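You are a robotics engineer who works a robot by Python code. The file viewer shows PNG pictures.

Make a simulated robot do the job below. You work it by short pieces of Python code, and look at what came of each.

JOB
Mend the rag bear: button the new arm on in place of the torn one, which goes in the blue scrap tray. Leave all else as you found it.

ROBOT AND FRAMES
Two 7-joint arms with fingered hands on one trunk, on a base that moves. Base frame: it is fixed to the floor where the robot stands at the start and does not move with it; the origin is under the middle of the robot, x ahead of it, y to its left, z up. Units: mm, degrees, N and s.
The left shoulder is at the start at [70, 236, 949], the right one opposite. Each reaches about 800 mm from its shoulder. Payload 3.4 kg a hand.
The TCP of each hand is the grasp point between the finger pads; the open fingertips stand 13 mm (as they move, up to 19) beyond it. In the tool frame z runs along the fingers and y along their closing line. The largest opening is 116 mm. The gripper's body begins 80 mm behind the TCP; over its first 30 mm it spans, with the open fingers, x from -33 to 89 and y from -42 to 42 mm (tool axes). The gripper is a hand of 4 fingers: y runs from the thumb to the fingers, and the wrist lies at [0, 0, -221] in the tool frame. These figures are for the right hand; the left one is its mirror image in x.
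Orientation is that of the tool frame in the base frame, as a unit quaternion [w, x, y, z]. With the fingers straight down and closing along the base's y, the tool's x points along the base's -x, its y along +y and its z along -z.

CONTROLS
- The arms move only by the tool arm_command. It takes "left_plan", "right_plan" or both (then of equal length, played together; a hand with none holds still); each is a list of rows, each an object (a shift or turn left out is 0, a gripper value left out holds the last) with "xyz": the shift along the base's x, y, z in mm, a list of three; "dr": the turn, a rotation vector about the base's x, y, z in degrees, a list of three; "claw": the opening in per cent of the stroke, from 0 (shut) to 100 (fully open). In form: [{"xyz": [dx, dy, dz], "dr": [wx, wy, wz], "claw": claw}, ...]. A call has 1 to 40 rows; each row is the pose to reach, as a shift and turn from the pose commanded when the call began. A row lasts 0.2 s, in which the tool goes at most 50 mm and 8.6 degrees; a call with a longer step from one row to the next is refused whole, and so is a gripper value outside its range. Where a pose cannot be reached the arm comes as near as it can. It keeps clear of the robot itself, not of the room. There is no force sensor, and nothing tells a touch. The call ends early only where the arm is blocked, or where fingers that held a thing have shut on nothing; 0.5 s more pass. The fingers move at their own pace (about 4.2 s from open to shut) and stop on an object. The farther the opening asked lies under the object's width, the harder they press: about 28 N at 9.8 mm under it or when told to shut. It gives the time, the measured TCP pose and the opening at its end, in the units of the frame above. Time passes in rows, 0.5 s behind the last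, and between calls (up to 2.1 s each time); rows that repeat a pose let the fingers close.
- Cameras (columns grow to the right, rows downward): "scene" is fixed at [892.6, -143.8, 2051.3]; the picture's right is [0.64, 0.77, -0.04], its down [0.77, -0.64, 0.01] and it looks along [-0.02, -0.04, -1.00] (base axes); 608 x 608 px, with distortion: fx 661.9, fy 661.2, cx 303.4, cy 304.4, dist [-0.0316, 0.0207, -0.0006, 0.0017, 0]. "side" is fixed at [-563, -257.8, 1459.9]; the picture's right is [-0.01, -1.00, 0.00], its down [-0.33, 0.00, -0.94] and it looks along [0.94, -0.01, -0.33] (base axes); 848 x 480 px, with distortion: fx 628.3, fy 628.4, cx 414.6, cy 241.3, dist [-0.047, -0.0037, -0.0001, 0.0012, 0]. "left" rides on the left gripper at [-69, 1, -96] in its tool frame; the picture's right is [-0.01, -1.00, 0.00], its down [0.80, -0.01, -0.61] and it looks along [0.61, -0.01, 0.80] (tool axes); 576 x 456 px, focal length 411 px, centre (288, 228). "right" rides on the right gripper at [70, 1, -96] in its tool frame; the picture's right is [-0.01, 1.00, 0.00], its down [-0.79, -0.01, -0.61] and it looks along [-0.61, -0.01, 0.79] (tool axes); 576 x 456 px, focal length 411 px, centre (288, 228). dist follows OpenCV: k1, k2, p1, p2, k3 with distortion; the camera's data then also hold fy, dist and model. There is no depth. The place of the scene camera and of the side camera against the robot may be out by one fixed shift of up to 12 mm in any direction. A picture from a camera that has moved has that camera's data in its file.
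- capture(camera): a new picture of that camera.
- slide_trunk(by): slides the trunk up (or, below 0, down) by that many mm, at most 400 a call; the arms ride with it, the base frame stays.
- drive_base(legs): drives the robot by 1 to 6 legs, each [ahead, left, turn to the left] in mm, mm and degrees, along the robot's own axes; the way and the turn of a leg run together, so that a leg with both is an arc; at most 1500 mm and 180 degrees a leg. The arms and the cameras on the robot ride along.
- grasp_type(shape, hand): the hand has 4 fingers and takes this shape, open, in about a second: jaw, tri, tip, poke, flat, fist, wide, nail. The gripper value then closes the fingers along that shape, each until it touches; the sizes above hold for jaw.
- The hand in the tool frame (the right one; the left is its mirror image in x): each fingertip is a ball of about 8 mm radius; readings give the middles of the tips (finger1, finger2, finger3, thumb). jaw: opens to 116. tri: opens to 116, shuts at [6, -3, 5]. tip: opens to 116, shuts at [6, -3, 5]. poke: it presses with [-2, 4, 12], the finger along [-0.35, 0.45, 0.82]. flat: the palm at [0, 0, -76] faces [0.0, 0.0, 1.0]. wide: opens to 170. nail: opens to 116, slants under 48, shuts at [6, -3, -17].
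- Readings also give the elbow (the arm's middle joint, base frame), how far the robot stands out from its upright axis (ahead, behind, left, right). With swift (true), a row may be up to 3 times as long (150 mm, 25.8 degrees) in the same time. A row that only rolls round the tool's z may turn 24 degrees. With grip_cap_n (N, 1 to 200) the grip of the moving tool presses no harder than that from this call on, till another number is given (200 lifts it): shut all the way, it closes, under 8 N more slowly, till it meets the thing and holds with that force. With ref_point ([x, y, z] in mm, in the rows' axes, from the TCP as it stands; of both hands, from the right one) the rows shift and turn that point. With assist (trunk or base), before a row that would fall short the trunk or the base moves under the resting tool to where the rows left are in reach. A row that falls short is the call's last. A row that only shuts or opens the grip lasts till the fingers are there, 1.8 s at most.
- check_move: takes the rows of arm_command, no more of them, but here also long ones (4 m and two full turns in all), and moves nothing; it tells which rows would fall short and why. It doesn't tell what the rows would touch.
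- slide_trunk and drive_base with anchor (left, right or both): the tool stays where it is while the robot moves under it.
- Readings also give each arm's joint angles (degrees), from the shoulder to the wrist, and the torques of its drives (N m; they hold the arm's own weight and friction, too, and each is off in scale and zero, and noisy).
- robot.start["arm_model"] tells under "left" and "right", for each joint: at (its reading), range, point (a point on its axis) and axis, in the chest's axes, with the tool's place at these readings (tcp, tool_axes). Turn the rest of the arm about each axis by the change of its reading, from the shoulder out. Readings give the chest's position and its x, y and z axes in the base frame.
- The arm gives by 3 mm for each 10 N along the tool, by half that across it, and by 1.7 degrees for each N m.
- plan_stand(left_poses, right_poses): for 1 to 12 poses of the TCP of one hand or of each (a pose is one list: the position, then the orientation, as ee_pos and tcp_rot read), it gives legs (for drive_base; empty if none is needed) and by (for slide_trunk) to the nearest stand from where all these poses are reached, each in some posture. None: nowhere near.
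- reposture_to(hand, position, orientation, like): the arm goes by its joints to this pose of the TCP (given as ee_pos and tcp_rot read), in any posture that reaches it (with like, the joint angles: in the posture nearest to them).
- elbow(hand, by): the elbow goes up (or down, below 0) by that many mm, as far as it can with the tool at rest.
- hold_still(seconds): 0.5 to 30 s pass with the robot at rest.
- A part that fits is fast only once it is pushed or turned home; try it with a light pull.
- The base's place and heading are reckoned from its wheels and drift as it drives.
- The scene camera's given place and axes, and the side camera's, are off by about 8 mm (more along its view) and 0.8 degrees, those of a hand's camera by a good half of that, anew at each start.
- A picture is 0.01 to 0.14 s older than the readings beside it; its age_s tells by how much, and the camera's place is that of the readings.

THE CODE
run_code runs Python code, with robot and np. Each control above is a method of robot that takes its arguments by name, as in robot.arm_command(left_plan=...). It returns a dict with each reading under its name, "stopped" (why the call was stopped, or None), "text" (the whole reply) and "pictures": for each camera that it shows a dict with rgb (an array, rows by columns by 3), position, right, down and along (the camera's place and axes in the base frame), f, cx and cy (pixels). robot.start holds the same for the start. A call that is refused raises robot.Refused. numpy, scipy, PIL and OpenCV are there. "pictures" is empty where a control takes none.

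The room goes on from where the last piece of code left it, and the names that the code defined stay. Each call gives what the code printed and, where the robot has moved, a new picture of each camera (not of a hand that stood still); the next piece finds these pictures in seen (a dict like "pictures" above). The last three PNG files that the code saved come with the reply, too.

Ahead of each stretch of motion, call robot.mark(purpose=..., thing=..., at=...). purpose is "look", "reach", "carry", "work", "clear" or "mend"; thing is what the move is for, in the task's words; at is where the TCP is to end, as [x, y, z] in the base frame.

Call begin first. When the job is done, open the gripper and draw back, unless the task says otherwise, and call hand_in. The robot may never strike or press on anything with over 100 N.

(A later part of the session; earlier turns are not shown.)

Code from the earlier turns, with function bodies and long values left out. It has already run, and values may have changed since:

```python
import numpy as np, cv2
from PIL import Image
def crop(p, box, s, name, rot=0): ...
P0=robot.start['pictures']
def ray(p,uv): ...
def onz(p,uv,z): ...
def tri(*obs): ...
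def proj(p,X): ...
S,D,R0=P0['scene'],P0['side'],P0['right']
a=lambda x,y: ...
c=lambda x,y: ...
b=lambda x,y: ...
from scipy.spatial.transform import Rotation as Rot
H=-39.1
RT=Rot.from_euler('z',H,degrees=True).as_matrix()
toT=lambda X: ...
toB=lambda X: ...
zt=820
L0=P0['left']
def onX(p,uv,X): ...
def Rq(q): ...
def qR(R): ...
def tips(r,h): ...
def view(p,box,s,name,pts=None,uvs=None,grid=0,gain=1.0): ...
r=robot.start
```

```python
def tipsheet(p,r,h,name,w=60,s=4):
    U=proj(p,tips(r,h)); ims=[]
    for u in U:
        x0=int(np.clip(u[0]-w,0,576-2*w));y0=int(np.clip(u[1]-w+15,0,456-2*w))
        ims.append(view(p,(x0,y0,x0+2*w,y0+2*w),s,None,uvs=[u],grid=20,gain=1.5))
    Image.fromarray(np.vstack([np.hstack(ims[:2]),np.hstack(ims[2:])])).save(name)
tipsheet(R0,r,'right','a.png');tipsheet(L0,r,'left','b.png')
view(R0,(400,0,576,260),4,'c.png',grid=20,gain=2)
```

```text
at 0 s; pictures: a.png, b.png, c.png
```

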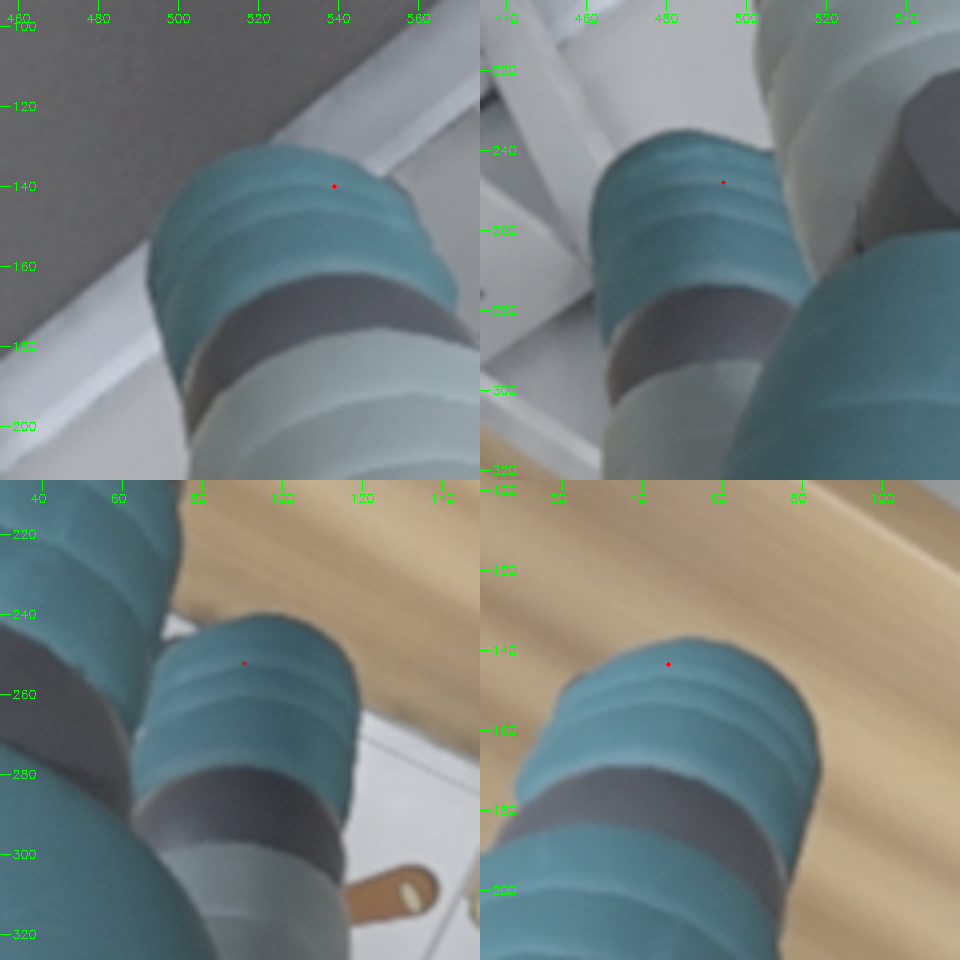

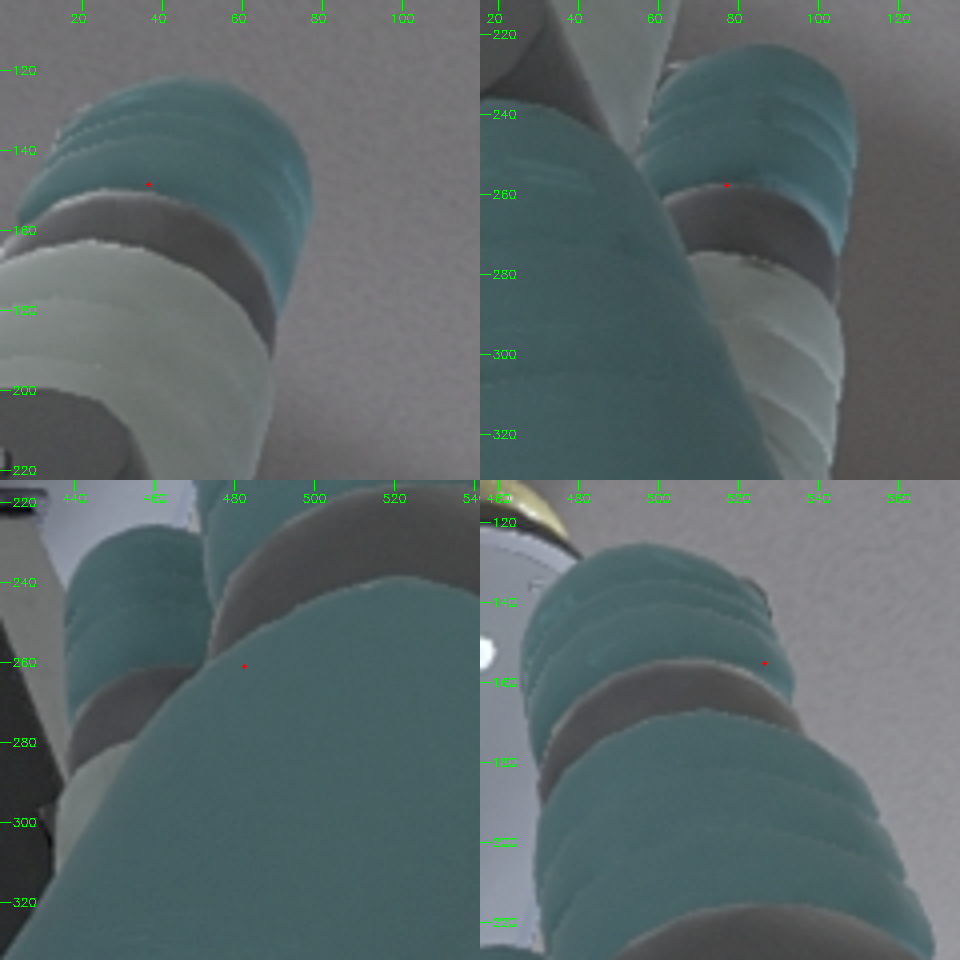

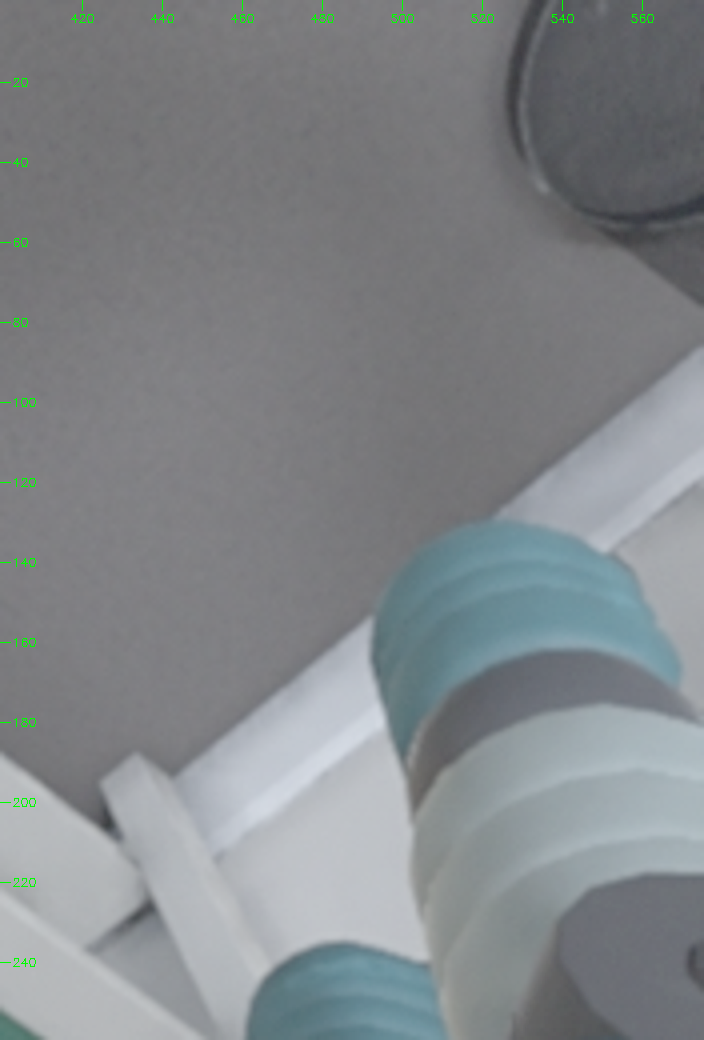

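```python
from scipy.optimize import least_squares
def corr(p,d):
    q=dict(p);C=np.stack([p['right'],p['down'],p['along']],1)
    q['position']=p['position']+C@d[:3]
    C2=C@Rot.from_rotvec(np.radians(d[3:])).as_matrix()
    q['right'],q['down'],q['along']=C2.T
    return q
rb=lambda x,y:(280+x/6-.5,340+y/6-.5)
tr,tl=tips(r,'right'),tips(r,'left')
known=[('scene',tr[0],(138.5,78),1.5),('scene',tr[1],(154.5,97),1.5),('scene',tr[2],(87,155),1.5),('scene',tr[3],(70.5,137),1.5),
('side',tr[0],(356.8,256.8),1.5),('side',tr[3],(430.5,255.7),1.5),('side',tl[0],(104,268.6),1.5),('side',tl[1],(94.5,276.5),1.5)]
known+=[('right',tr[i],u,6) for i,u in enumerate([(526,160),(486,259),(95,264),(51,168)])]
known+=[('left',tl[i],u,6) for i,u in enumerate([(45,152),(85,247),(461,249),(498,155)])]
unk={'yg':{'scene':a(299,638),'side':c(376,291),'right':rb(445,553)},'yt':{'scene':a(681,711),'side':c(277,245)},
'p1':{'scene':a(426,349),'side':c(240,316),'right':rb(863,451)},'p2':{'scene':a(673,395),'side':c(180,284)},
'pawg':{'scene':a(144,546),'side':c(398,326),'right':rb(377,416)},'foot1':{'scene':a(351,138),'side':c(189,358),'right':rb(1038,266)},
'ctr':{'scene':b(1196,306),'side':c(1153,127)},'cbr':{'scene':b(945,740),'side':c(1008,585)},'cbl':{'scene':b(54,740),'side':c(492,412),'right':rb(82,58)},
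'red':{'left':(350.5,153),'scene':(220,14)},'led':{'left':(454.3,153),'scene':(151.5,71.8)}}
cams=['scene','side','right','left'];names=list(unk)
x0=np.concatenate([np.zeros(24)]+[tri(*[(P0[k],u) for k,u in unk[n].items()])[0] for n in names])
def res(x):
    C={k:corr(P0[k],x[6*i:6*i+6]) for i,k in enumerate(cams)};o=[]
    for k,X,u,s in known:o+=list((proj(C[k],X)[0]-u)/s)
    for j,n in enumerate(names):
        for k,u in unk[n].items():o+=list((proj(C[k],x[24+3*j:27+3*j])[0]-u)/.7)
    o+=list(x[:24]/np.array([8,8,10,.6,.6,.6]*2+[3,3,4,.35,.35,.35]*2))
    return np.array(o)
sol=least_squares(res,x0);print(sol.cost)
np.set_printoptions(precision=2,suppress=True)
CAL={k:sol.x[6*i:6*i+6] for i,k in enumerate(cams)};print(CAL)
for j,n in enumerate(names):print(n,toT(sol.x[24+3*j:27+3*j]))
Sc,Dc,Rc,Lc=[corr(P0[k],CAL[k]) for k in cams]
zt=sol.x[24+3*names.index('cbl')+2]-3
zb=sol.x[24+2]
for n,uv,z in [('edge0',(0,238),zt),('edge1',(300,234),zt),('cornerL',(603,231),zt),('leftedge',(606,490),zt),
  ('btn torn',a(681,711),zb),('paw torn',a(857,681),zb-4),('tip torn',a(893,678),zt+15),
  ('body',a(508,570),zt+25),('head',a(448,880),zt+25),('ear',a(548,1028),zt+25),('foot2',a(818,224),zb),
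  ('new hole',b(229,171),zt+22),('new paw',b(116,84),zt+30),
  ('tray L',b(682,155),zt+30),('tray R',b(1005,197),zt+30),('card topL',b(82,297),zt+256),('card footL',b(50,330),zt),
  ('bin top',(443,56),300),('bin top e',(443,105),300),('bin top e',(394,56),300),('bin bot',(429,86),0),('bin bot e',(429,123),0),('wall floor',(493,150),0),('wall floor',(492,10),0)]:
    print(n,toT(onz(Sc,uv,z)))
for uv in [(424.5,196),(433.5,188),(444,194),(576,86),(526,25),(556,57),(535,48)]: print(uv,toT(onz(Rc,uv,0)))
for uv in [(160,0),(436,219),(422,236)]: print(uv,[toT(onz(Rc,uv,z)) for z in (100,150,200)])
for uv in [(306,215),(330,105),(395,95),(395,104),(395,121),(460,103),(345,218),(315,250)]:
    print(uv,[onz(Lc,uv,z) for z in (50,130,210)])
for uv in [(165,115),(210,85),(250,45),(254,20),(70,25)]:
    print(uv,[onz(Sc,uv,z) for z in (50,130,210)])
```

```text
14.992837772738385
{'scene': array([-0.79, -3.46, 19.07, -0.97,  0.66,  0.38]), 'side': array([-1.34,  6.36, -2.73, -0.59, -0.53, -0.01]), 'right': array([ 1.08, -4.23, -3.87,  0.06, -0.16,  0.09]), 'left': array([ 2.6 ,  0.99, -8.16, -0.48, -0.05,  0.25])}
yg [914.11 587.14 824.29]
yt [941.84 725.75 824.81]
p1 [809.29 634.16 824.19]
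p2 [827.17 723.34 823.99]
pawg [880.22 531.56 819.35]
foot1 [732.08 608.27 820.01]
ctr [ 982.25  -23.57 1060.04]
cbr [830.05 -22.46 801.78]
cbl [835.11 398.68 797.68]
red [ 31.92 181.45 247.57]
led [183.97  -6.56 247.58]
edge0 [ 673.03 -164.64  794.68]
edge1 [675.33 408.33 794.68]
cornerL [678.33 968.71 794.68]
leftedge [1161.8   973.54  794.68]
btn torn [942.17 725.57 824.29]
paw torn [932.43 790.43 820.29]
tip torn [932.81 806.59 809.68]
body [890.36 664.09 819.68]
head [1004.09  641.35  819.68]
ear [1059.1   677.45  819.68]
foot2 [765.54 776.2  824.29]
new hole [1097.84  314.54  816.68]
new paw [1136.48  367.    824.68]
tray L [1102.73  103.93  824.68]
tray R [1082.85  -48.6   824.68]
card topL [ 989.36  396.46 1050.68]
card footL [1028.41  397.85  794.68]
bin top [178.11 768.25 300.  ]
bin top e [304.96 766.86 300.  ]
bin top e [175.32 641.72 300.  ]
bin bot [164.11 780.02   0.  ]
bin bot e [276.56 778.78   0.  ]
wall floor [362.06 971.59   0.  ]
wall floor [-62.41 972.85   0.  ]
(424.5, 196) [761.26 909.31   0.  ]
(433.5, 188) [722.4  908.23   0.  ]
(444, 194) [715.96 953.85   0.  ]
(576, 86) [258.89 957.38   0.  ]
(526, 25) [257.3  708.92   0.  ]
(556, 57) [251.84 841.87   0.  ]
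(535, 48) [274.02 777.26   0.  ]
(160, 0) [array([759.61, -40.47, 100.  ]), array([745.36, -34.14, 150.  ]), array([731.12, -27.8 , 200.  ])]
(436, 219) [array([769.46, 934.22, 100.  ]), array([754.75, 894.29, 150.  ]), array([740.04, 854.35, 200.  ])]
(422, 236) [array([842.38, 952.68, 100.  ]), array([824.21, 911.87, 150.  ]), array([806.04, 871.06, 200.  ])]
(306, 215) [array([-183.5 ,  207.32,   50.  ]), array([-125.24,  212.01,  130.  ]), array([-66.98, 216.7 , 210.  ])]
(330, 105) [array([177.03, 154.73,  50.  ]), array([208.07, 163.39, 130.  ]), array([239.1 , 172.05, 210.  ])]
(395, 95) [array([204.35, -13.2 ,  50.  ]), array([233.32,   8.14, 130.  ]), array([262.3 ,  29.48, 210.  ])]
(395, 104) [array([180.25, -17.14,  50.  ]), array([211.05,   4.5 , 130.  ]), array([241.84,  26.14, 210.  ])]
(395, 121) [array([132.88, -24.89,  50.  ]), array([167.25,  -2.67, 130.  ]), array([201.62,  19.55, 210.  ])]
(460, 103) [array([ 183.47, -188.59,   50.  ]), array([ 214.02, -154.  ,  130.  ]), array([ 244.58, -119.42,  210.  ])]
(345, 218) [array([-195.1,   81.9,   50. ]), array([-135.97,   96.06,  130.  ]), array([-76.83, 110.22, 210.  ])]
(315, 250) [array([-330.94,  172.14,   50.  ]), array([-261.54,  179.49,  130.  ]), array([-192.15,  186.83,  210.  ])]
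(165, 115) [array([ 180.46, -170.58,   50.  ]), array([ 209.05, -169.46,  130.  ]), array([ 237.65, -168.34,  210.  ])]
(210, 85) [array([200.05,  -9.3 ,  50.  ]), array([227.85, -14.7 , 130.  ]), array([255.66, -20.09, 210.  ])]
(250, 45) [array([186.53, 158.77,  50.  ]), array([214.88, 146.59, 130.  ]), array([243.23, 134.42, 210.  ])]
(254, 20) [array([136.95, 215.7 ,  50.  ]), array([167.3 , 201.23, 130.  ]), array([197.65, 186.76, 210.  ])]
(70, 25) [array([-217.25, -216.99,   50.  ]), array([-172.61, -214.  ,  130.  ]), array([-127.96, -211.01,  210.  ])]
at 0 s; pictures: none, as the robot has not moved
```

```python
AM=robot.start['arm_model']
def fk(h,q):
    m=AM[h];R=np.eye(3);t=np.zeros(3);pts=[]
    for i in range(7):
        p=np.array(m['point'][i]);ax=np.array(m['axis'][i]);ax=ax/np.linalg.norm(ax)
        pts.append(R@p+t)
        Ri=cv2.Rodrigues(ax*np.radians(q[i]-m['at'][i]))[0]
        t=R@(p-Ri@p)+t;R=R@Ri
    return R@np.array(m['tcp'])+t, R@np.array(m['tool_axes']).T, np.array(pts)
Rz=lambda d:Rot.from_euler('z',d,degrees=True).as_matrix()
def toolR(xdir,tilt=0,tdir=0):
    # tool x toward xdir (deg), fingers down, then fingers leaned by tilt toward tdir
    R=Rz(xdir)@np.diag([1.,-1,-1])
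    ax=np.array([np.sin(np.radians(tdir)),-np.cos(np.radians(tdir)),0])
    return Rot.from_rotvec(ax*np.radians(tilt)).as_matrix()@R
def cardd(P):
    A=np.array([833,797.]);B=np.array([986,1057.]);d=B-A
    t=np.clip(((P[:,[0,2]]-A)@d)/(d@d),0,1);e=P[:,[0,2]]-(A+t[:,None]*d)
    dy=np.maximum(0,np.maximum(P[:,1]-398,-24-P[:,1]))
    return np.sqrt((e**2).sum(1)+dy**2)
def clear(pts,tcp,R):
    seg=lambda A,B,n=8:A+np.linspace(0,1,n)[:,None]*(B-A)
    P=np.vstack([seg(pts[1],pts[3]),seg(pts[3],pts[5],12),seg(pts[5],tcp-R[:,2]*100,4),[tcp+R@[70,0,-96],tcp+R@[-70,0,-96]]])
    rad=np.array([58]*8+[48]*12+[48]*4+[22]*2)
    shelf=np.sqrt(np.maximum(0,965-P[:,0])**2+np.maximum(0,1460-P[:,2])**2)
    return (cardd(P)-rad).min(),(972-P[:,1]-rad).min(),(shelf-rad).min()
def ik(h,stand,pos,R,q0=None,want=35):
    X,Y,hd,zc=stand;Rb=Rz(hd);tb=np.array([X,Y,zc]);m=AM[h];lo,hi=np.array(m['range']).T
    q0=np.clip(np.array(m['at'] if q0 is None else q0,float),lo+3,hi-3)
    def f(q):
        p,Rt,pts=fk(h,q);p=Rb@p+tb;Rt=Rb@Rt;pts=pts@Rb.T+tb
        cl=np.array(clear(pts,p,Rt))
        return np.concatenate([p-pos,5*np.degrees(Rot.from_matrix(Rt@R.T).as_rotvec()),.01*(q-q0),.1*np.maximum(0,want-cl)])
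    s=least_squares(f,q0,bounds=(lo+2,hi-2));q=s.x
    p,Rt,pts=fk(h,q);pts=pts@Rb.T+tb
    return dict(err=round(float(np.linalg.norm(s.fun[:6])),1),q=q.round(0),elbow=pts[3].round(0),sh=pts[1].round(0),cl=np.round(clear(pts,Rb@p+tb,Rb@Rt)))
for h in ('left','right'):
    q=np.array(AM[h]['at']);
    for e in (2,15,30,45):
        q[3]=e;pts=fk(h,q)[2];print(h,e,np.linalg.norm(pts[5]-pts[1]))
def baseclear(X,Y,hd):
    cs=np.array([[sx*140,sy*112,0] for sx in(1,-1) for sy in (1,-1)])@Rz(hd).T+[X,Y,0]
    d=Rz(hd).T@(np.array([170,772,0])-[X,Y,0]);db=np.hypot(max(0,abs(d[0])-145),max(0,abs(d[1])-112))-110-127
    return round(760-cs[:,0].max()-110),round(db)
for st in [(470,480,0,1200),(455,480,15,1200),(445,480,25,1200),(440,470,35,1200),(440,450,45,1200)]:
    print(st,baseclear(*st[:3]))
    print('  R torn',ik('right',st,np.array([936,765,812]),toolR(279)))
    print('  L btn ',ik('left',st,np.array([955,738,830]),toolR(220,20,40)))
    print('  L btn0',ik('left',st,np.array([955,738,825]),toolR(220,0,40)))
print(robot.check_move(right_plan=[{'xyz':[0,0,-50],'dr':[0,0,60]}]))
```

```text
left 2 577.9284065604757
left 15 579.5896227977975
left 30 572.2755138774808
left 45 555.1971714570551
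right 2 577.9266928038721
right 15 579.5880268850915
right 30 572.2740691984493
right 45 555.1958914363237
(470, 480, 0, 1200) (40, 1)
  R torn {'err': 107.4, 'q': array([  65.,  -21.,  -90.,   48., -114.,   69.,   62.]), 'elbow': array([ 760.,  369., 1099.]), 'sh': array([ 537.,  244., 1200.]), 'cl': array([134., 215., 357.])}
  L btn  {'err': 0.0, 'q': array([ 103.,   41., -137.,  106., -113.,   57.,   25.]), 'elbow': array([ 756.,  879., 1231.]), 'sh': array([ 537.,  716., 1200.]), 'cl': array([251.,  35., 252.])}
  L btn0 {'err': 0.0, 'q': array([ 103.,   41., -137.,   91.,  -78.,   52.,   -8.]), 'elbow': array([ 756.,  879., 1230.]), 'sh': array([ 537.,  716., 1200.]), 'cl': array([273.,  35., 253.])}
(455, 480, 15, 1200) (31, 13)
  R torn {'err': 48.9, 'q': array([  70.,  -21.,  -90.,   30., -106.,   72.,   59.]), 'elbow': array([ 771.,  449., 1116.]), 'sh': array([ 581.,  269., 1200.]), 'cl': array([163., 159., 337.])}
  L btn  {'err': 0.0, 'q': array([  84.,   23., -112.,   84., -115.,   66.,    6.]), 'elbow': array([ 688.,  872., 1164.]), 'sh': array([ 459.,  725., 1200.]), 'cl': array([251.,  42., 347.])}
  L btn0 {'err': 0.0, 'q': array([  85.,   19., -113.,   64.,  -83.,   66.,  -20.]), 'elbow': array([ 700.,  854., 1166.]), 'sh': array([ 459.,  725., 1200.]), 'cl': array([273.,  60., 331.])}
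(445, 480, 25, 1200) (31, 32)
  R torn {'err': 15.4, 'q': array([  71.,  -21.,  -91.,   14., -100.,   73.,   53.]), 'elbow': array([ 763.,  505., 1122.]), 'sh': array([ 606.,  294., 1200.]), 'cl': array([191., 128., 336.])}
  L btn  {'err': 0.0, 'q': array([  84.,    4., -114.,   65., -107.,   63.,   -4.]), 'elbow': array([ 656.,  830., 1161.]), 'sh': array([ 406.,  722., 1200.]), 'cl': array([251.,  84., 359.])}
  L btn0 {'err': 0.0, 'q': array([  79.,   -7., -111.,   32.,  -79.,   71.,  -36.]), 'elbow': array([ 668.,  781., 1141.]), 'sh': array([ 406.,  722., 1200.]), 'cl': array([273., 133., 348.])}
(440, 470, 35, 1200) (31, 53)
  R torn {'err': 0.0, 'q': array([  81.,   -5., -120.,   34.,  -70.,   67.,   63.]), 'elbow': array([ 821.,  505., 1144.]), 'sh': array([ 631.,  315., 1200.]), 'cl': array([157., 116., 289.])}
  L btn  {'err': 0.0, 'q': array([  81.,  -16., -117.,   41.,  -97.,   59.,  -20.]), 'elbow': array([ 622.,  764., 1148.]), 'sh': array([ 360.,  702., 1200.]), 'cl': array([251., 150., 369.])}
  L btn0 {'err': 29.6, 'q': array([  73.,  -21.,  -90.,   17., -101.,   73.,  -45.]), 'elbow': array([ 623.,  734., 1128.]), 'sh': array([ 360.,  702., 1200.]), 'cl': array([274., 167., 359.])}
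(440, 450, 45, 1200) (32, 70)
  R torn {'err': 0.0, 'q': array([  85.,   12., -121.,   52.,  -73.,   63.,   73.]), 'elbow': array([ 870.,  498., 1165.]), 'sh': array([ 655.,  330., 1200.]), 'cl': array([130., 116., 252.])}
  L btn  {'err': 27.4, 'q': array([  68.,  -21.,  -90.,   35., -126.,   64.,  -31.]), 'elbow': array([ 570.,  737., 1111.]), 'sh': array([ 321.,  664., 1200.]), 'cl': array([262., 177., 383.])}
  L btn0 {'err': 67.7, 'q': array([  72.,  -21.,  -90.,   28., -105.,   70.,  -44.]), 'elbow': array([ 574.,  741., 1125.]), 'sh': array([ 321.,  664., 1200.]), 'cl': array([280., 166., 366.])}
{'stopped': None, 'text': 'every row is in reach\nright fingertips at the last pose, as now bent (base frame): [[422.0, -202.0, 1002.0], [441.0, -169.0, 1002.0], [555.0, -235.0, 1002.0], [536.0, -268.0, 1002.0]]', 'every row is in reach': '', 'right fingertips at the last pose, as now bent (base frame)': [[422.0, -202.0, 1002.0], [441.0, -169.0, 1002.0], [555.0, -235.0, 1002.0], [536.0, -268.0, 1002.0]], 'pictures': {}}
at 0 s; pictures: scene, side
```

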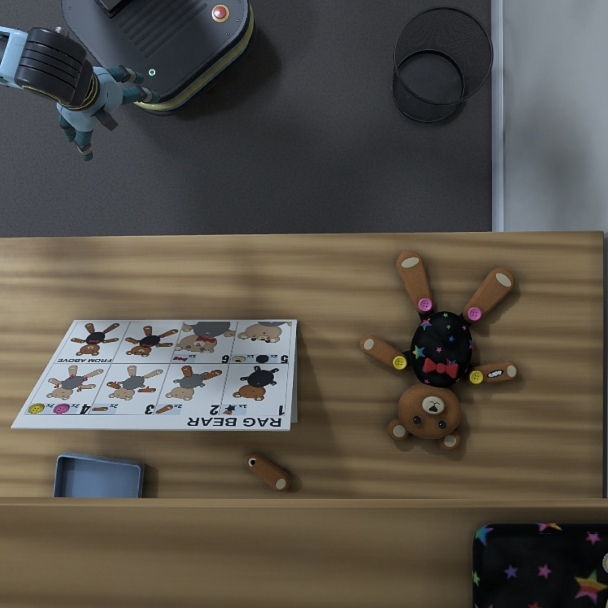

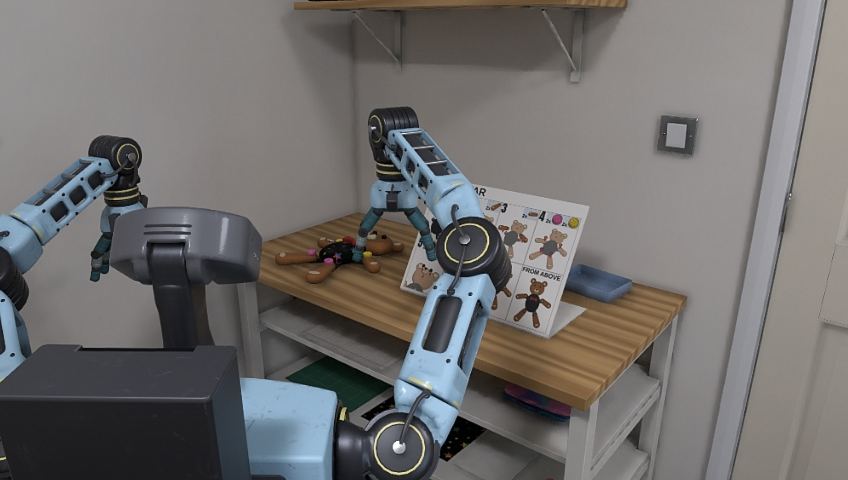

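```python
for st in [(445,495,35,1150),(445,495,39,1150),(445,495,39,1100),(445,495,37,1200)]:
    print(st,baseclear(*st[:3]))
    print('  R torn',ik('right',st,np.array([936,765,812]),toolR(279)))
    print('  L btn ',ik('left',st,np.array([955,738,830]),toolR(220,20,40)))
    print('  L btn0',ik('left',st,np.array([955,738,825]),toolR(220,0,40)))
    print('  R hold',ik('right',st,np.array([890,655,862]),toolR(210,35,110)))
for hd in (39,55):
  for zc in (1200,1260):
    st=(448,-0+(130 if hd==39 else 60),hd,zc)
    print(st,baseclear(*st[:3]))
    print('  tray',ik('right',st,np.array([1135,20,820]),toolR(265,0,0)))
    print('  tray15',ik('right',st,np.array([1140,20,820]),toolR(265,12,0)))
    for Y in ((490,) if hd==39 else (420,490)):
        st=(448,Y,hd,zc)
        print('  new',Y,baseclear(*st[:3]),ik('right',st,np.array([1120,345,812]),toolR(234,0,0)))
```

```text
(445, 495, 35, 1150) (26, 36)
  R torn {'err': 0.0, 'q': array([  91.,    7., -118.,   58.,  -73.,   67.,   72.]), 'elbow': array([ 866.,  489., 1143.]), 'sh': array([ 636.,  340., 1150.]), 'cl': array([115., 116., 274.])}
  L btn  {'err': 0.0, 'q': array([  88.,  -14., -114.,   51.,  -97.,   65.,  -14.]), 'elbow': array([ 629.,  801., 1131.]), 'sh': array([ 365.,  727., 1150.]), 'cl': array([251., 113., 373.])}
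  L btn0 {'err': 18.0, 'q': array([ 78., -21., -90.,  23., -99.,  79., -40.]), 'elbow': array([ 633.,  762., 1099.]), 'sh': array([ 365.,  727., 1150.]), 'cl': array([275., 152., 363.])}
  R hold {'err': 0.0, 'q': array([ 104.,   56., -126.,  112.,  -70.,   33.,  133.]), 'elbow': array([ 898.,  263., 1175.]), 'sh': array([ 636.,  340., 1150.]), 'cl': array([ 35., 314., 235.])}
(445, 495, 39, 1150) (26, 39)
  R torn {'err': 0.0, 'q': array([  93.,   15., -119.,   65.,  -74.,   66.,   76.]), 'elbow': array([ 886.,  488., 1151.]), 'sh': array([ 646.,  354., 1150.]), 'cl': array([107., 116., 261.])}
  L btn  {'err': 0.0, 'q': array([  84.,  -21., -109.,   41., -100.,   66.,  -21.]), 'elbow': array([ 615.,  778., 1114.]), 'sh': array([ 349.,  721., 1150.]), 'cl': array([251., 136., 377.])}
  L btn0 {'err': 33.9, 'q': array([  77.,  -21.,  -90.,   29., -100.,   78.,  -38.]), 'elbow': array([ 613.,  774., 1097.]), 'sh': array([ 349.,  721., 1150.]), 'cl': array([278., 140., 365.])}
  R hold {'err': 0.0, 'q': array([ 109.,   62., -133.,  116.,  -71.,   32.,  134.]), 'elbow': array([ 904.,  265., 1181.]), 'sh': array([ 646.,  354., 1150.]), 'cl': array([ 35., 314., 227.])}
(445, 495, 39, 1100) (26, 39)
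  R torn {'err': 0.0, 'q': array([  99.,   17., -118.,   69.,  -72.,   70.,   77.]), 'elbow': array([ 889.,  479., 1128.]), 'sh': array([ 646.,  354., 1100.]), 'cl': array([ 87., 116., 283.])}
  L btn  {'err': 0.0, 'q': array([  93.,  -20., -112.,   47.,  -91.,   68.,  -20.]), 'elbow': array([ 616.,  786., 1104.]), 'sh': array([ 349.,  721., 1100.]), 'cl': array([251., 128., 378.])}
  L btn0 {'err': 29.2, 'q': array([ 83., -21., -90.,  30., -95.,  82., -38.]), 'elbow': array([ 617.,  777., 1072.]), 'sh': array([ 349.,  721., 1100.]), 'cl': array([278., 137., 367.])}
  R hold {'err': 0.0, 'q': array([ 125.,   61., -142.,  119.,  -61.,   34.,  133.]), 'elbow': array([ 895.,  260., 1169.]), 'sh': array([ 646.,  354., 1100.]), 'cl': array([ 35., 314., 241.])}
(445, 495, 37, 1200) (26, 38)
  R torn {'err': 0.0, 'q': array([  86.,    8., -121.,   55.,  -74.,   62.,   72.]), 'elbow': array([ 867.,  500., 1167.]), 'sh': array([ 641.,  347., 1200.]), 'cl': array([133., 116., 251.])}
  L btn  {'err': 0.0, 'q': array([  78.,  -21., -114.,   37., -101.,   61.,  -20.]), 'elbow': array([ 621.,  770., 1140.]), 'sh': array([ 357.,  724., 1200.]), 'cl': array([251., 144., 371.])}
  L btn0 {'err': 33.8, 'q': array([  72.,  -21.,  -90.,   24., -103.,   73.,  -40.]), 'elbow': array([ 618.,  764., 1125.]), 'sh': array([ 357.,  724., 1200.]), 'cl': array([277., 150., 360.])}
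  R hold {'err': 0.0, 'q': array([  98.,   56., -128.,  109.,  -72.,   27.,  131.]), 'elbow': array([ 907.,  279., 1206.]), 'sh': array([ 641.,  347., 1200.]), 'cl': array([ 41., 314., 203.])}
(448, 130, 39, 1200) (23, 327)
  tray {'err': 0.0, 'q': array([ 103.,   61., -145.,   67.,  -63.,   54.,   38.]), 'elbow': array([ 910.,  -97., 1210.]), 'sh': array([ 649.,  -11., 1200.]), 'cl': array([ 30., 860., 198.])}
  tray15 {'err': 0.2, 'q': array([ 107.,   69., -145.,   81.,  -87.,   45.,   56.]), 'elbow': array([ 896., -131., 1212.]), 'sh': array([ 649.,  -11., 1200.]), 'cl': array([ 10., 860., 199.])}
  new 490 (23, 45) {'err': 0.1, 'q': array([ 105.,   68., -145.,   72.,  -69.,   53.,   69.]), 'elbow': array([ 897.,  230., 1207.]), 'sh': array([ 649.,  349., 1200.]), 'cl': array([ 16., 548., 204.])}
(448, 130, 39, 1260) (23, 327)
  tray {'err': 0.0, 'q': array([  84.,   58., -130.,   57.,  -64.,   51.,   35.]), 'elbow': array([ 913.,  -81., 1224.]), 'sh': array([ 649.,  -11., 1260.]), 'cl': array([ 35., 860., 184.])}
  tray15 {'err': 0.1, 'q': array([  95.,   61., -145.,   73.,  -80.,   35.,   55.]), 'elbow': array([ 910.,  -97., 1249.]), 'sh': array([ 649.,  -11., 1260.]), 'cl': array([ 21., 860., 160.])}
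  new 490 (23, 45) {'err': 0.0, 'q': array([  91.,   60., -145.,   63.,  -57.,   44.,   63.]), 'elbow': array([ 910.,  265., 1240.]), 'sh': array([ 649.,  349., 1260.]), 'cl': array([ 29., 548., 169.])}
(448, 60, 55, 1200) (30, 357)
  tray {'err': 0.0, 'q': array([ 113.,   86., -145.,   78.,  -81.,   59.,   49.]), 'elbow': array([ 926., -143., 1192.]), 'sh': array([ 680.,  -21., 1200.]), 'cl': array([ 34., 860., 213.])}
  tray15 {'err': 0.2, 'q': array([  58.,   93.,  -89.,   91., -101.,   52.,   64.]), 'elbow': array([ 912., -168., 1193.]), 'sh': array([ 680.,  -21., 1200.]), 'cl': array([ 13., 860., 214.])}
  new 420 (30, 81) {'err': 0.0, 'q': array([-19., 100., -25.,  83., -71.,  49.,  76.]), 'elbow': array([ 923.,  213., 1225.]), 'sh': array([ 680.,  339., 1200.]), 'cl': array([ 30., 548., 180.])}
  new 490 (30, 40) {'err': 0.1, 'q': array([ 12., 102., -60.,  82., -65.,  46.,  65.]), 'elbow': array([ 908.,  259., 1235.]), 'sh': array([ 680.,  409., 1200.]), 'cl': array([ 28., 505., 174.])}
(448, 60, 55, 1260) (30, 357)
  tray {'err': 0.0, 'q': array([  91.,   77., -138.,   70.,  -69.,   47.,   44.]), 'elbow': array([ 941., -105., 1241.]), 'sh': array([ 680.,  -21., 1260.]), 'cl': array([ 49., 860., 162.])}
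  tray15 {'err': 0.1, 'q': array([ 100.,   83., -145.,   82.,  -96.,   39.,   66.]), 'elbow': array([ 931., -131., 1246.]), 'sh': array([ 680.,  -21., 1260.]), 'cl': array([ 26., 860., 159.])}
  new 420 (30, 81) {'err': 0.0, 'q': array([  96.,   83., -144.,   74.,  -72.,   45.,   75.]), 'elbow': array([ 931.,  229., 1243.]), 'sh': array([ 680.,  339., 1260.]), 'cl': array([ 36., 548., 162.])}
  new 490 (30, 40) {'err': 0.0, 'q': array([  89.,   92., -136.,   73.,  -72.,   46.,   65.]), 'elbow': array([ 911.,  262., 1239.]), 'sh': array([ 680.,  409., 1260.]), 'cl': array([ 30., 505., 169.])}
at 0 s; pictures: none, as the robot has not moved
```

```python
def btnpose(c,dirn=65,tilt=12):
    R=toolR(dirn+180,tilt,dirn);return np.array(c,float)-R@[19,0,5],R
ql=[95,20,-115,65,-75,70,-130]
for st in [(447,465,27,1120),(447,470,25,1120),(447,470,25,1160)]:
    print(st,baseclear(*st[:3]))
    print('  R btn ',ik('right',st,*btnpose([942,726,819])))
    print('  R btn+',ik('right',st,*btnpose([925,690,950])))
    print('  L torn',ik('left',st,np.array([936,765,812]),toolR(99),ql))
    print('  L torn+',ik('left',st,np.array([936,765,900]),toolR(99),ql))
    print('  L hold',ik('left',st,np.array([875,668,856]),toolR(85,30,0),ql,want=-100))
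    print('  L pre',ik('left',st,np.array([790,630,960]),toolR(85,20,0),ql,want=-100))
for st in [(445,400,-35,1250),(445,440,-45,1250),(445,330,-35,1250),(445,400,-45,1160)]:
    print(st,baseclear(*st[:3]),ik('left',st,np.array([1120,345,812]),toolR(54),ql,want=60))
for st in [(445,-110,-35,1270),(445,-80,-45,1270),(445,-80,-45,1300)]:
    print(st,baseclear(*st[:3]),ik('left',st,np.array([1140,25,820]),toolR(83),ql,want=60))
```

```text
(447, 465, 27, 1120) (27, 50)
  R btn  {'err': 0.0, 'q': array([  96.,    3., -117.,   61.,  -74.,   59.,  106.]), 'elbow': array([ 853.,  420., 1138.]), 'sh': array([ 614.,  285., 1120.]), 'cl': array([100., 164., 283.])}
  R btn+ {'err': 0.0, 'q': array([ 112.,   14., -111.,   78.,  -69.,   69.,  111.]), 'elbow': array([ 859.,  367., 1214.]), 'sh': array([ 614.,  285., 1120.]), 'cl': array([143., 200., 209.])}
  L torn {'err': 0.0, 'q': array([  91.,    4., -112.,   51.,  -75.,   73., -154.]), 'elbow': array([ 648.,  824., 1113.]), 'sh': array([ 400.,  706., 1120.]), 'cl': array([279.,  90., 371.])}
  L torn+ {'err': 0.0, 'q': array([ 100.,    6., -109.,   54.,  -72.,   81., -153.]), 'elbow': array([ 641.,  833., 1157.]), 'sh': array([ 400.,  706., 1120.]), 'cl': array([276.,  81., 292.])}
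  L hold {'err': 0.0, 'q': array([  99.,   23., -112.,  111., -119.,   58., -112.]), 'elbow': array([ 593.,  899., 1151.]), 'sh': array([ 400.,  706., 1120.]), 'cl': array([194.,  15., 409.])}
  L pre {'err': 0.0, 'q': array([ 115.,   25., -102.,  123.,  -90.,   70., -113.]), 'elbow': array([ 571.,  893., 1226.]), 'sh': array([ 400.,  706., 1120.]), 'cl': array([234.,  21., 337.])}
(447, 470, 25, 1120) (29, 42)
  R btn  {'err': 0.0, 'q': array([  96.,    0., -117.,   59.,  -73.,   59.,  105.]), 'elbow': array([ 845.,  422., 1136.]), 'sh': array([ 608.,  284., 1120.]), 'cl': array([105., 164., 288.])}
  R btn+ {'err': 0.0, 'q': array([ 112.,   11., -111.,   76.,  -69.,   69.,  110.]), 'elbow': array([ 853.,  368., 1213.]), 'sh': array([ 608.,  284., 1120.]), 'cl': array([145., 200., 213.])}
  L torn {'err': 0.0, 'q': array([  92.,    8., -113.,   56.,  -75.,   73., -151.]), 'elbow': array([ 652.,  839., 1118.]), 'sh': array([ 408.,  712., 1120.]), 'cl': array([279.,  75., 369.])}
  L torn+ {'err': 0.0, 'q': array([ 100.,   10., -109.,   59.,  -72.,   81., -150.]), 'elbow': array([ 645.,  846., 1161.]), 'sh': array([ 408.,  712., 1120.]), 'cl': array([276.,  68., 291.])}
  L hold {'err': 0.0, 'q': array([  99.,   25., -112.,  113., -120.,   59., -110.]), 'elbow': array([ 602.,  905., 1151.]), 'sh': array([ 408.,  712., 1120.]), 'cl': array([194.,   9., 408.])}
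  L pre {'err': 0.0, 'q': array([ 116.,   26., -102.,  125.,  -91.,   71., -111.]), 'elbow': array([ 581.,  898., 1227.]), 'sh': array([ 408.,  712., 1120.]), 'cl': array([234.,  16., 337.])}
(447, 470, 25, 1160) (29, 42)
  R btn  {'err': 0.0, 'q': array([  91.,   -2., -119.,   55.,  -74.,   56.,  104.]), 'elbow': array([ 841.,  429., 1152.]), 'sh': array([ 608.,  284., 1160.]), 'cl': array([118., 164., 274.])}
  R btn+ {'err': 0.0, 'q': array([ 108.,   11., -113.,   77.,  -72.,   65.,  111.]), 'elbow': array([ 858.,  371., 1236.]), 'sh': array([ 608.,  284., 1160.]), 'cl': array([157., 200., 190.])}
  L torn {'err': 0.0, 'q': array([  87.,    6., -114.,   51.,  -76.,   69., -153.]), 'elbow': array([ 656.,  829., 1135.]), 'sh': array([ 408.,  712., 1160.]), 'cl': array([279.,  85., 363.])}
  L torn+ {'err': 0.0, 'q': array([  97.,   10., -111.,   58.,  -74.,   77., -150.]), 'elbow': array([ 648.,  845., 1182.]), 'sh': array([ 408.,  712., 1160.]), 'cl': array([276.,  69., 289.])}
  L hold {'err': 0.0, 'q': array([  93.,   24., -114.,  111., -127.,   57., -108.]), 'elbow': array([ 607.,  902., 1164.]), 'sh': array([ 408.,  712., 1160.]), 'cl': array([194.,  12., 403.])}
  L pre {'err': 0.0, 'q': array([ 111.,   25., -106.,  125.,  -98.,   68., -107.]), 'elbow': array([ 592.,  898., 1246.]), 'sh': array([ 408.,  712., 1160.]), 'cl': array([234.,  16., 337.])}
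(445, 400, -35, 1250) (26, 59) {'err': 9.6, 'q': array([  70.,   32.,  -98.,   41.,  -88.,   64., -170.]), 'elbow': array([ 894.,  521., 1163.]), 'sh': array([ 635.,  555., 1250.]), 'cl': array([  4., 359., 247.])}
(445, 440, -45, 1250) (27, 47) {'err': 0.4, 'q': array([  82.,   39., -130.,   47.,  -61.,   54., -170.]), 'elbow': array([ 925.,  511., 1200.]), 'sh': array([ 659.,  559., 1250.]), 'cl': array([ 25., 355., 205.])}
(445, 330, -35, 1250) (26, 109) {'err': 9.2, 'q': array([  71.,   45., -101.,   54.,  -88.,   62., -170.]), 'elbow': array([ 898.,  513., 1175.]), 'sh': array([ 635.,  485., 1250.]), 'cl': array([  7., 401., 235.])}
(445, 400, -45, 1160) (27, 75) {'err': 0.3, 'q': array([ 106.,   50., -145.,   69.,  -61.,   56., -166.]), 'elbow': array([ 933.,  527., 1190.]), 'sh': array([ 659.,  519., 1160.]), 'cl': array([ 27., 387., 214.])}
(445, -110, -35, 1270) (26, 504) {'err': 0.2, 'q': array([  84.,   46., -145.,   46.,  -43.,   49., -169.]), 'elbow': array([ 904.,   82., 1226.]), 'sh': array([ 635.,   45., 1270.]), 'cl': array([ 35., 832., 183.])}
(445, -80, -45, 1270) (27, 479) {'err': 0.1, 'q': array([  89.,   62., -145.,   58.,  -52.,   45., -161.]), 'elbow': array([ 926.,  102., 1244.]), 'sh': array([ 659.,   39., 1270.]), 'cl': array([ 47., 812., 161.])}
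(445, -80, -45, 1300) (27, 479) {'err': 0.1, 'q': array([  81.,   57., -145.,   51.,  -43.,   42., -167.]), 'elbow': array([ 927.,   82., 1251.]), 'sh': array([ 659.,   39., 1300.]), 'cl': array([ 50., 832., 154.])}
at 0 s; pictures: none, as the robot has not moved
```

```python
from scipy.interpolate import PchipInterpolator
last=robot.start
def upd(r,show=True):
    global last
    last=r
    if r.get('stopped'): print('STOPPED:',r['stopped'])
    if show: status()
    return r
def pose(h,r=None):
    r=r or last
    return toT(r[h+'_ee_pos']), RT.T@Rq(r[h+'_tcp_rot'])
def stand(r=None):
    r=r or last;x,y,hd=r['robot x, y, heading'];p=toT([x,y,0]);return np.array([p[0],p[1],hd-H,r['chest position'][2]])
def status():
    print('t',last['t'],'stand',stand())
    for h in('left','right'):
        p,R=pose(h);print(' ',h,p.round(1),'xdir %.1f'%np.degrees(np.arctan2(R[1,0],R[0,0])),'z',R[:,2].round(3),'w',last[h+'_grip_width'],'elbow',toT(last[h+'_elbow']).round(0),'q',np.round(last[h+'_joint angles']))
def mkrows(way,speed=40,rot=7.5,claw=None,start=None,nmin=2):
    # way: {hand:[(pos,R),...]} in the table frame; smooth, eased path
    F={};need=nmin
    for h,W in way.items():
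        p0,R0_=(start or {}).get(h) or pose(h)
        V=[np.zeros(6)]+[np.concatenate([toB(np.array(p,float)-p0),toB(np.degrees(Rot.from_matrix(R@R0_.T).as_rotvec()))]) for p,R in W]
        V=np.array(V);d=np.diff(V,axis=0)
        L=np.maximum(np.maximum(np.linalg.norm(d[:,:3],axis=1)/speed,np.linalg.norm(d[:,3:],axis=1)/rot),1e-3)
        F[h]=PchipInterpolator(np.r_[0,np.cumsum(L)]/L.sum(),V);need=max(need,int(np.ceil(L.sum())))
    for n in range(need,41):
        t=np.arange(n+1)/n;s=.4*t+.6*(3*t**2-2*t**3);ok=True;out={}
        for h in F:
            V=F[h](s);d=np.diff(V,axis=0)
            if np.linalg.norm(d[:,:3],axis=1).max()>min(49,speed*1.2) or np.linalg.norm(d[:,3:],axis=1).max()>8.4: ok=False
            rows=[{'xyz':v[:3].tolist(),'dr':v[3:].tolist()} for v in V[1:]]
            if claw and h in claw:
                for w in rows:w['claw']=claw[h]
            out[h+'_plan']=rows
        if ok:break
    return out
def go(way,cap=None,show=True,**k):
    rows=mkrows(way,**k);ck=robot.check_move(**rows)
    if 'every row is in reach' not in ck['text']:
        print(ck['text']);raise RuntimeError('not in reach')
    if cap: rows['grip_cap_n']=cap
    return upd(robot.arm_command(**rows),show)
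def mark(purpose,thing,pT): robot.mark(purpose=purpose,thing=thing,at=[float(v) for v in toB(pT)])
def here(st,p,R):
    # pose that becomes (p,R) once the base has driven to the stand st
    c=stand();M=Rz(c[2]-st[2])
    return M@(np.array(p,float)-[st[0],st[1],0])+[c[0],c[1],0], M@R
stA=(447,452,27,1140)
Lpre=(np.array([805,650,965.]),toolR(272,22,3));Rpre=btnpose([925,690,950])
print(ik('left',stA,*Lpre,want=-100),ik('left',stA,np.array([936,765,812]),toolR(279)),ik('right',stA,*btnpose([942,726,819])),sep='\n')
mark('reach','yellow button on the torn arm',Rpre[0])
upd(robot.slide_trunk(by=190))
upd(robot.grasp_type(shape='tip',hand='right'),False);print(last['right_fingertips'])
go({'left':[here(stA,*Lpre)],'right':[here(stA,*Rpre)]},claw={'left':70,'right':70},speed=35)
print(last['text'])
```

```text
{'err': 0.0, 'q': array([ 101.,   31.,  -94.,  123., -102.,   78.,   69.]), 'elbow': array([ 566.,  907., 1187.]), 'sh': array([ 400.,  693., 1140.]), 'cl': array([235.,   7., 330.])}
{'err': 0.0, 'q': array([  88.,    4., -112.,   47.,  -76.,   72.,   23.]), 'elbow': array([ 647.,  811., 1119.]), 'sh': array([ 400.,  693., 1140.]), 'cl': array([279., 103., 369.])}
{'err': 0.0, 'q': array([  93.,   -1., -118.,   54.,  -73.,   58.,  104.]), 'elbow': array([ 843.,  424., 1141.]), 'sh': array([ 614.,  272., 1140.]), 'cl': array([110., 164., 283.])}
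t 2.9 stand [   1.89   -2.33   38.9  1138.7 ]
  left [ 226.7  536.8 1195.4] xdir -140.9 z [-0. -0. -1.] w 115.7 elbow [ -36.  457. 1282.] q [ 128.   36. -100.   62.  -68.  115.  -62.]
  right [ 518.5  140.1 1246.7] xdir -140.9 z [-0. -0. -1.] w 115.8 elbow [ 405. -110. 1326.] q [ 139.   27. -111.   59.  -54.  115.  121.]
[[19.1, 66.2, 4.9], [-18.7, 65.5, 5.0], [-18.9, -65.3, 4.8], [19.1, -66.1, 5.7]]
t 7.5 stand [   1.89   -2.33   38.9  1138.8 ]
  left [310.9 263.4 965. ] xdir -76.1 z [ 0.36  0.1  -0.93] w 81.5 elbow [  19.  440. 1272.] q [ 123.   25. -112.  124.  -91.   61.   73.]
  right [422.9 344.9 959.6] xdir -103.2 z [ 0.05  0.21 -0.98] w 80.3 elbow [ 422.   -3. 1233.] q [ 112.   12. -114.   78.  -69.   66.  112.]
t: 7.5
left_ee_pos: [407.4, 8.3, 965.0]
left_tcp_rot: [0.107, -0.525, 0.829, -0.159]
left_grip_width: 81.5
left_shape: jaw
left_fingertips: [[-18.2, 47.5, 4.8], [19.1, 49.1, 4.3], [18.9, -47.7, 4.8], [-18.8, -47.8, 5.5]]
left_joint angles: [122.8, 25.0, -112.4, 123.5, -90.9, 61.1, 72.9]
left_joint torques: [8.86, 1.66, 4.36, -3.82, -0.28, 0.14, 0.03]
left_elbow: [292.2, 329.7, 1272.4]
right_ee_pos: [545.7, 1.0, 959.6]
right_tcp_rot: [0.102, -0.321, 0.941, 0.034]
right_grip_width: 80.3
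right_shape: tip
right_fingertips: [[18.9, 47.7, 3.9], [-19.2, 48.4, 3.3], [-18.4, -47.7, 4.1], [18.6, -47.9, 5.3]]
right_joint angles: [112.4, 12.4, -114.0, 78.4, -69.1, 65.8, 112.2]
right_joint torques: [13.45, 3.2, 6.61, -3.41, -0.16, -0.16, 0.13]
right_elbow: [325.8, -268.7, 1232.8]
left joints allow a turn about the tool's z of: [240.0, -100.0]
right joints allow a turn about the tool's z of: [80.0, -280.0]
trunk travel left (down, up): [-646.0, 294.0]
robot x, y, heading: [0.0, -3.0, -0.2]
stands out: [603.0, 263.0, 394.0, 342.0]
chest position: [3.1, 0.5, 1138.8]
chest axes: [[1.0, 0.0, -0.0029], [0.0, 1.0, -0.0002], [0.0029, 0.0002, 1.0]]
at 7 s; pictures: scene, right, left, side
```

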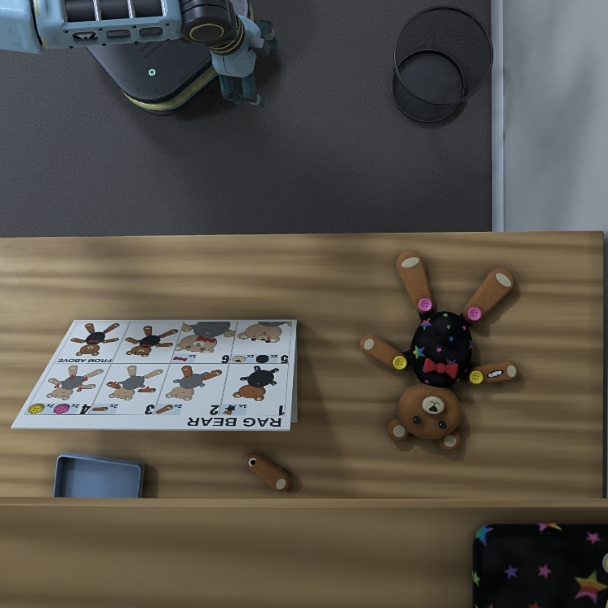

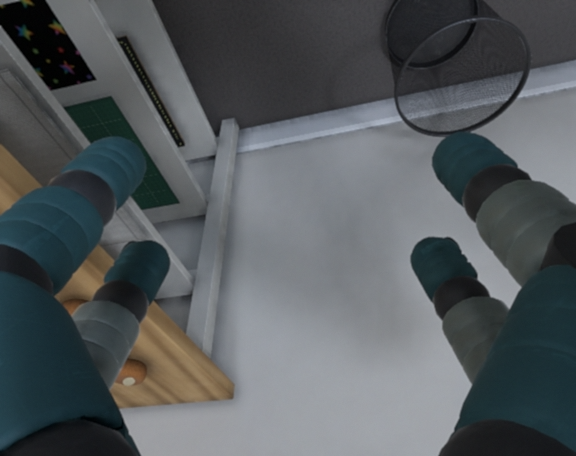

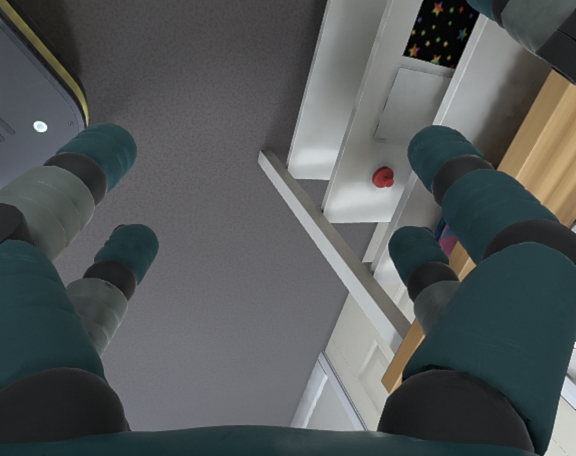

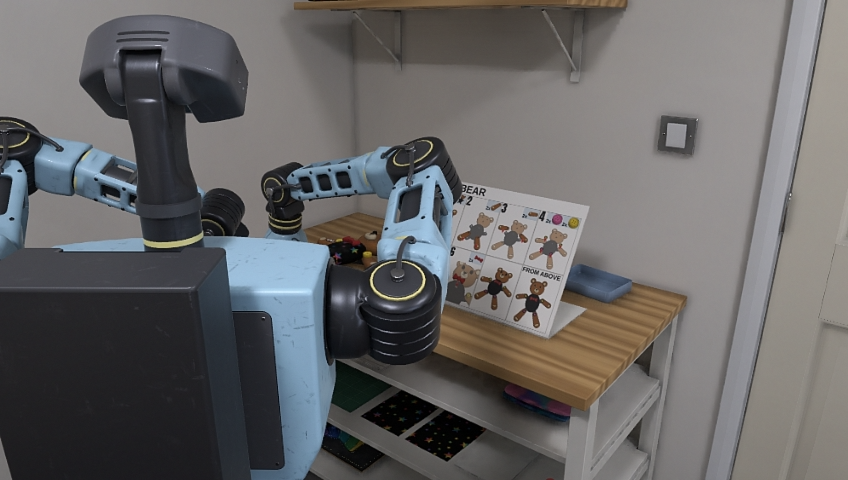

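```python
SH=[]
def snap(tag,cams=('scene','side','left','right')):
    d={'tag':tag,'r':last}
    for k in cams:
        rr=robot.capture(camera=k);d[k]=rr['pictures'][k]
    SH.append(d);return d
s1=snap('pre-drive')
Rc1=corr(s1['right'],CAL['right']);Lc1=corr(s1['left'],CAL['left'])
for uv in [(221,120),(234,118),(240,128),(394,97),(575,61),(386,30),(420,67),(477,15)]: print(uv,toT(onz(Rc1,uv,0)))
for uv in [(395,95),(440,135),(529,60),(480,18)]: print('bintop',uv,toT(onz(Rc1,uv,290)))
for uv in [(234,398),(122,408),(0,148)]: print('table',uv,toT(onz(Rc1,uv,795)))
print('corner',toT(tri((Rc1,(233,398)),(Sc,(603,231)))[0]),tri((Rc1,(233,398)),(Sc,(603,231)))[1])
print('foot2',toT(tri((Rc1,(128,381)),(Sc,a(818,224)))[0]))
for uv in [(152,0),(217,140)]: print('low',uv,[toT(onz(Rc1,uv,z)) for z in (100,130,160)])
for uv in [(258,161),(262,150),(273,152),(321,352),(290,428)]: print('L',uv,toT(onz(Lc1,uv,0)))
for uv in [(327,0),(287,165)]: print('low',uv,[toT(onz(Lc1,uv,z)) for z in (100,130,160)])
view(s1['side'],(440,170,600,340),7,'a.png',gain=1.2)
view(s1['scene'],(180,0,300,120),8,'b.png',uvs=proj(Sc,tips(last,'right')),gain=1.5,grid=10)
```

```text
(221, 120) [769.27 907.67   0.  ]
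(234, 118) [729.35 910.34   0.  ]
(240, 128) [723.68 948.38   0.  ]
(394, 97) [265.45 953.04   0.  ]
(575, 61) [-203.39  959.13    0.  ]
(386, 30) [275.59 757.77   0.  ]
(420, 67) [193.67 878.22   0.  ]
(477, 15) [ 59.31 774.35   0.  ]
bintop (395, 95) [301.54 753.34 290.  ]
bintop (440, 135) [209.3  878.32 290.  ]
bintop (529, 60) [ 51.19 738.77 290.  ]
bintop (480, 18) [149.57 635.32 290.  ]
table (234, 398) [675.4  958.95 795.  ]
table (122, 408) [898.49 961.67 795.  ]
table (0, 148) [656.39 390.07 795.  ]
corner [679.54 968.97 792.03] [1.5991373624318512, 1.5991373624320129]
foot2 [767.02 775.44 822.33]
low (152, 0) [array([768.08, 525.58, 100.  ]), array([756.39, 516.87, 130.  ]), array([744.69, 508.16, 160.  ])]
low (217, 140) [array([768.75, 904.33, 100.  ]), array([757.04, 883.5 , 130.  ]), array([745.32, 862.67, 160.  ])]
L (258, 161) [ 723.57 -171.41    0.  ]
L (262, 150) [ 729.17 -135.17    0.  ]
L (273, 152) [ 765.99 -139.63    0.  ]
L (321, 352) [ 1245.23 -1157.78     0.  ]
L (290, 428) [ 1237.78 -1790.89     0.  ]
low (327, 0) [array([769.03, 287.77, 100.  ]), array([753.07, 288.87, 130.  ]), array([737.12, 289.98, 160.  ])]
low (287, 165) [array([ 769.87, -133.32,  100.  ]), array([ 753.89, -119.09,  130.  ]), array([ 737.9 , -104.86,  160.  ])]
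at 7 s; pictures: a.png, b.png
```

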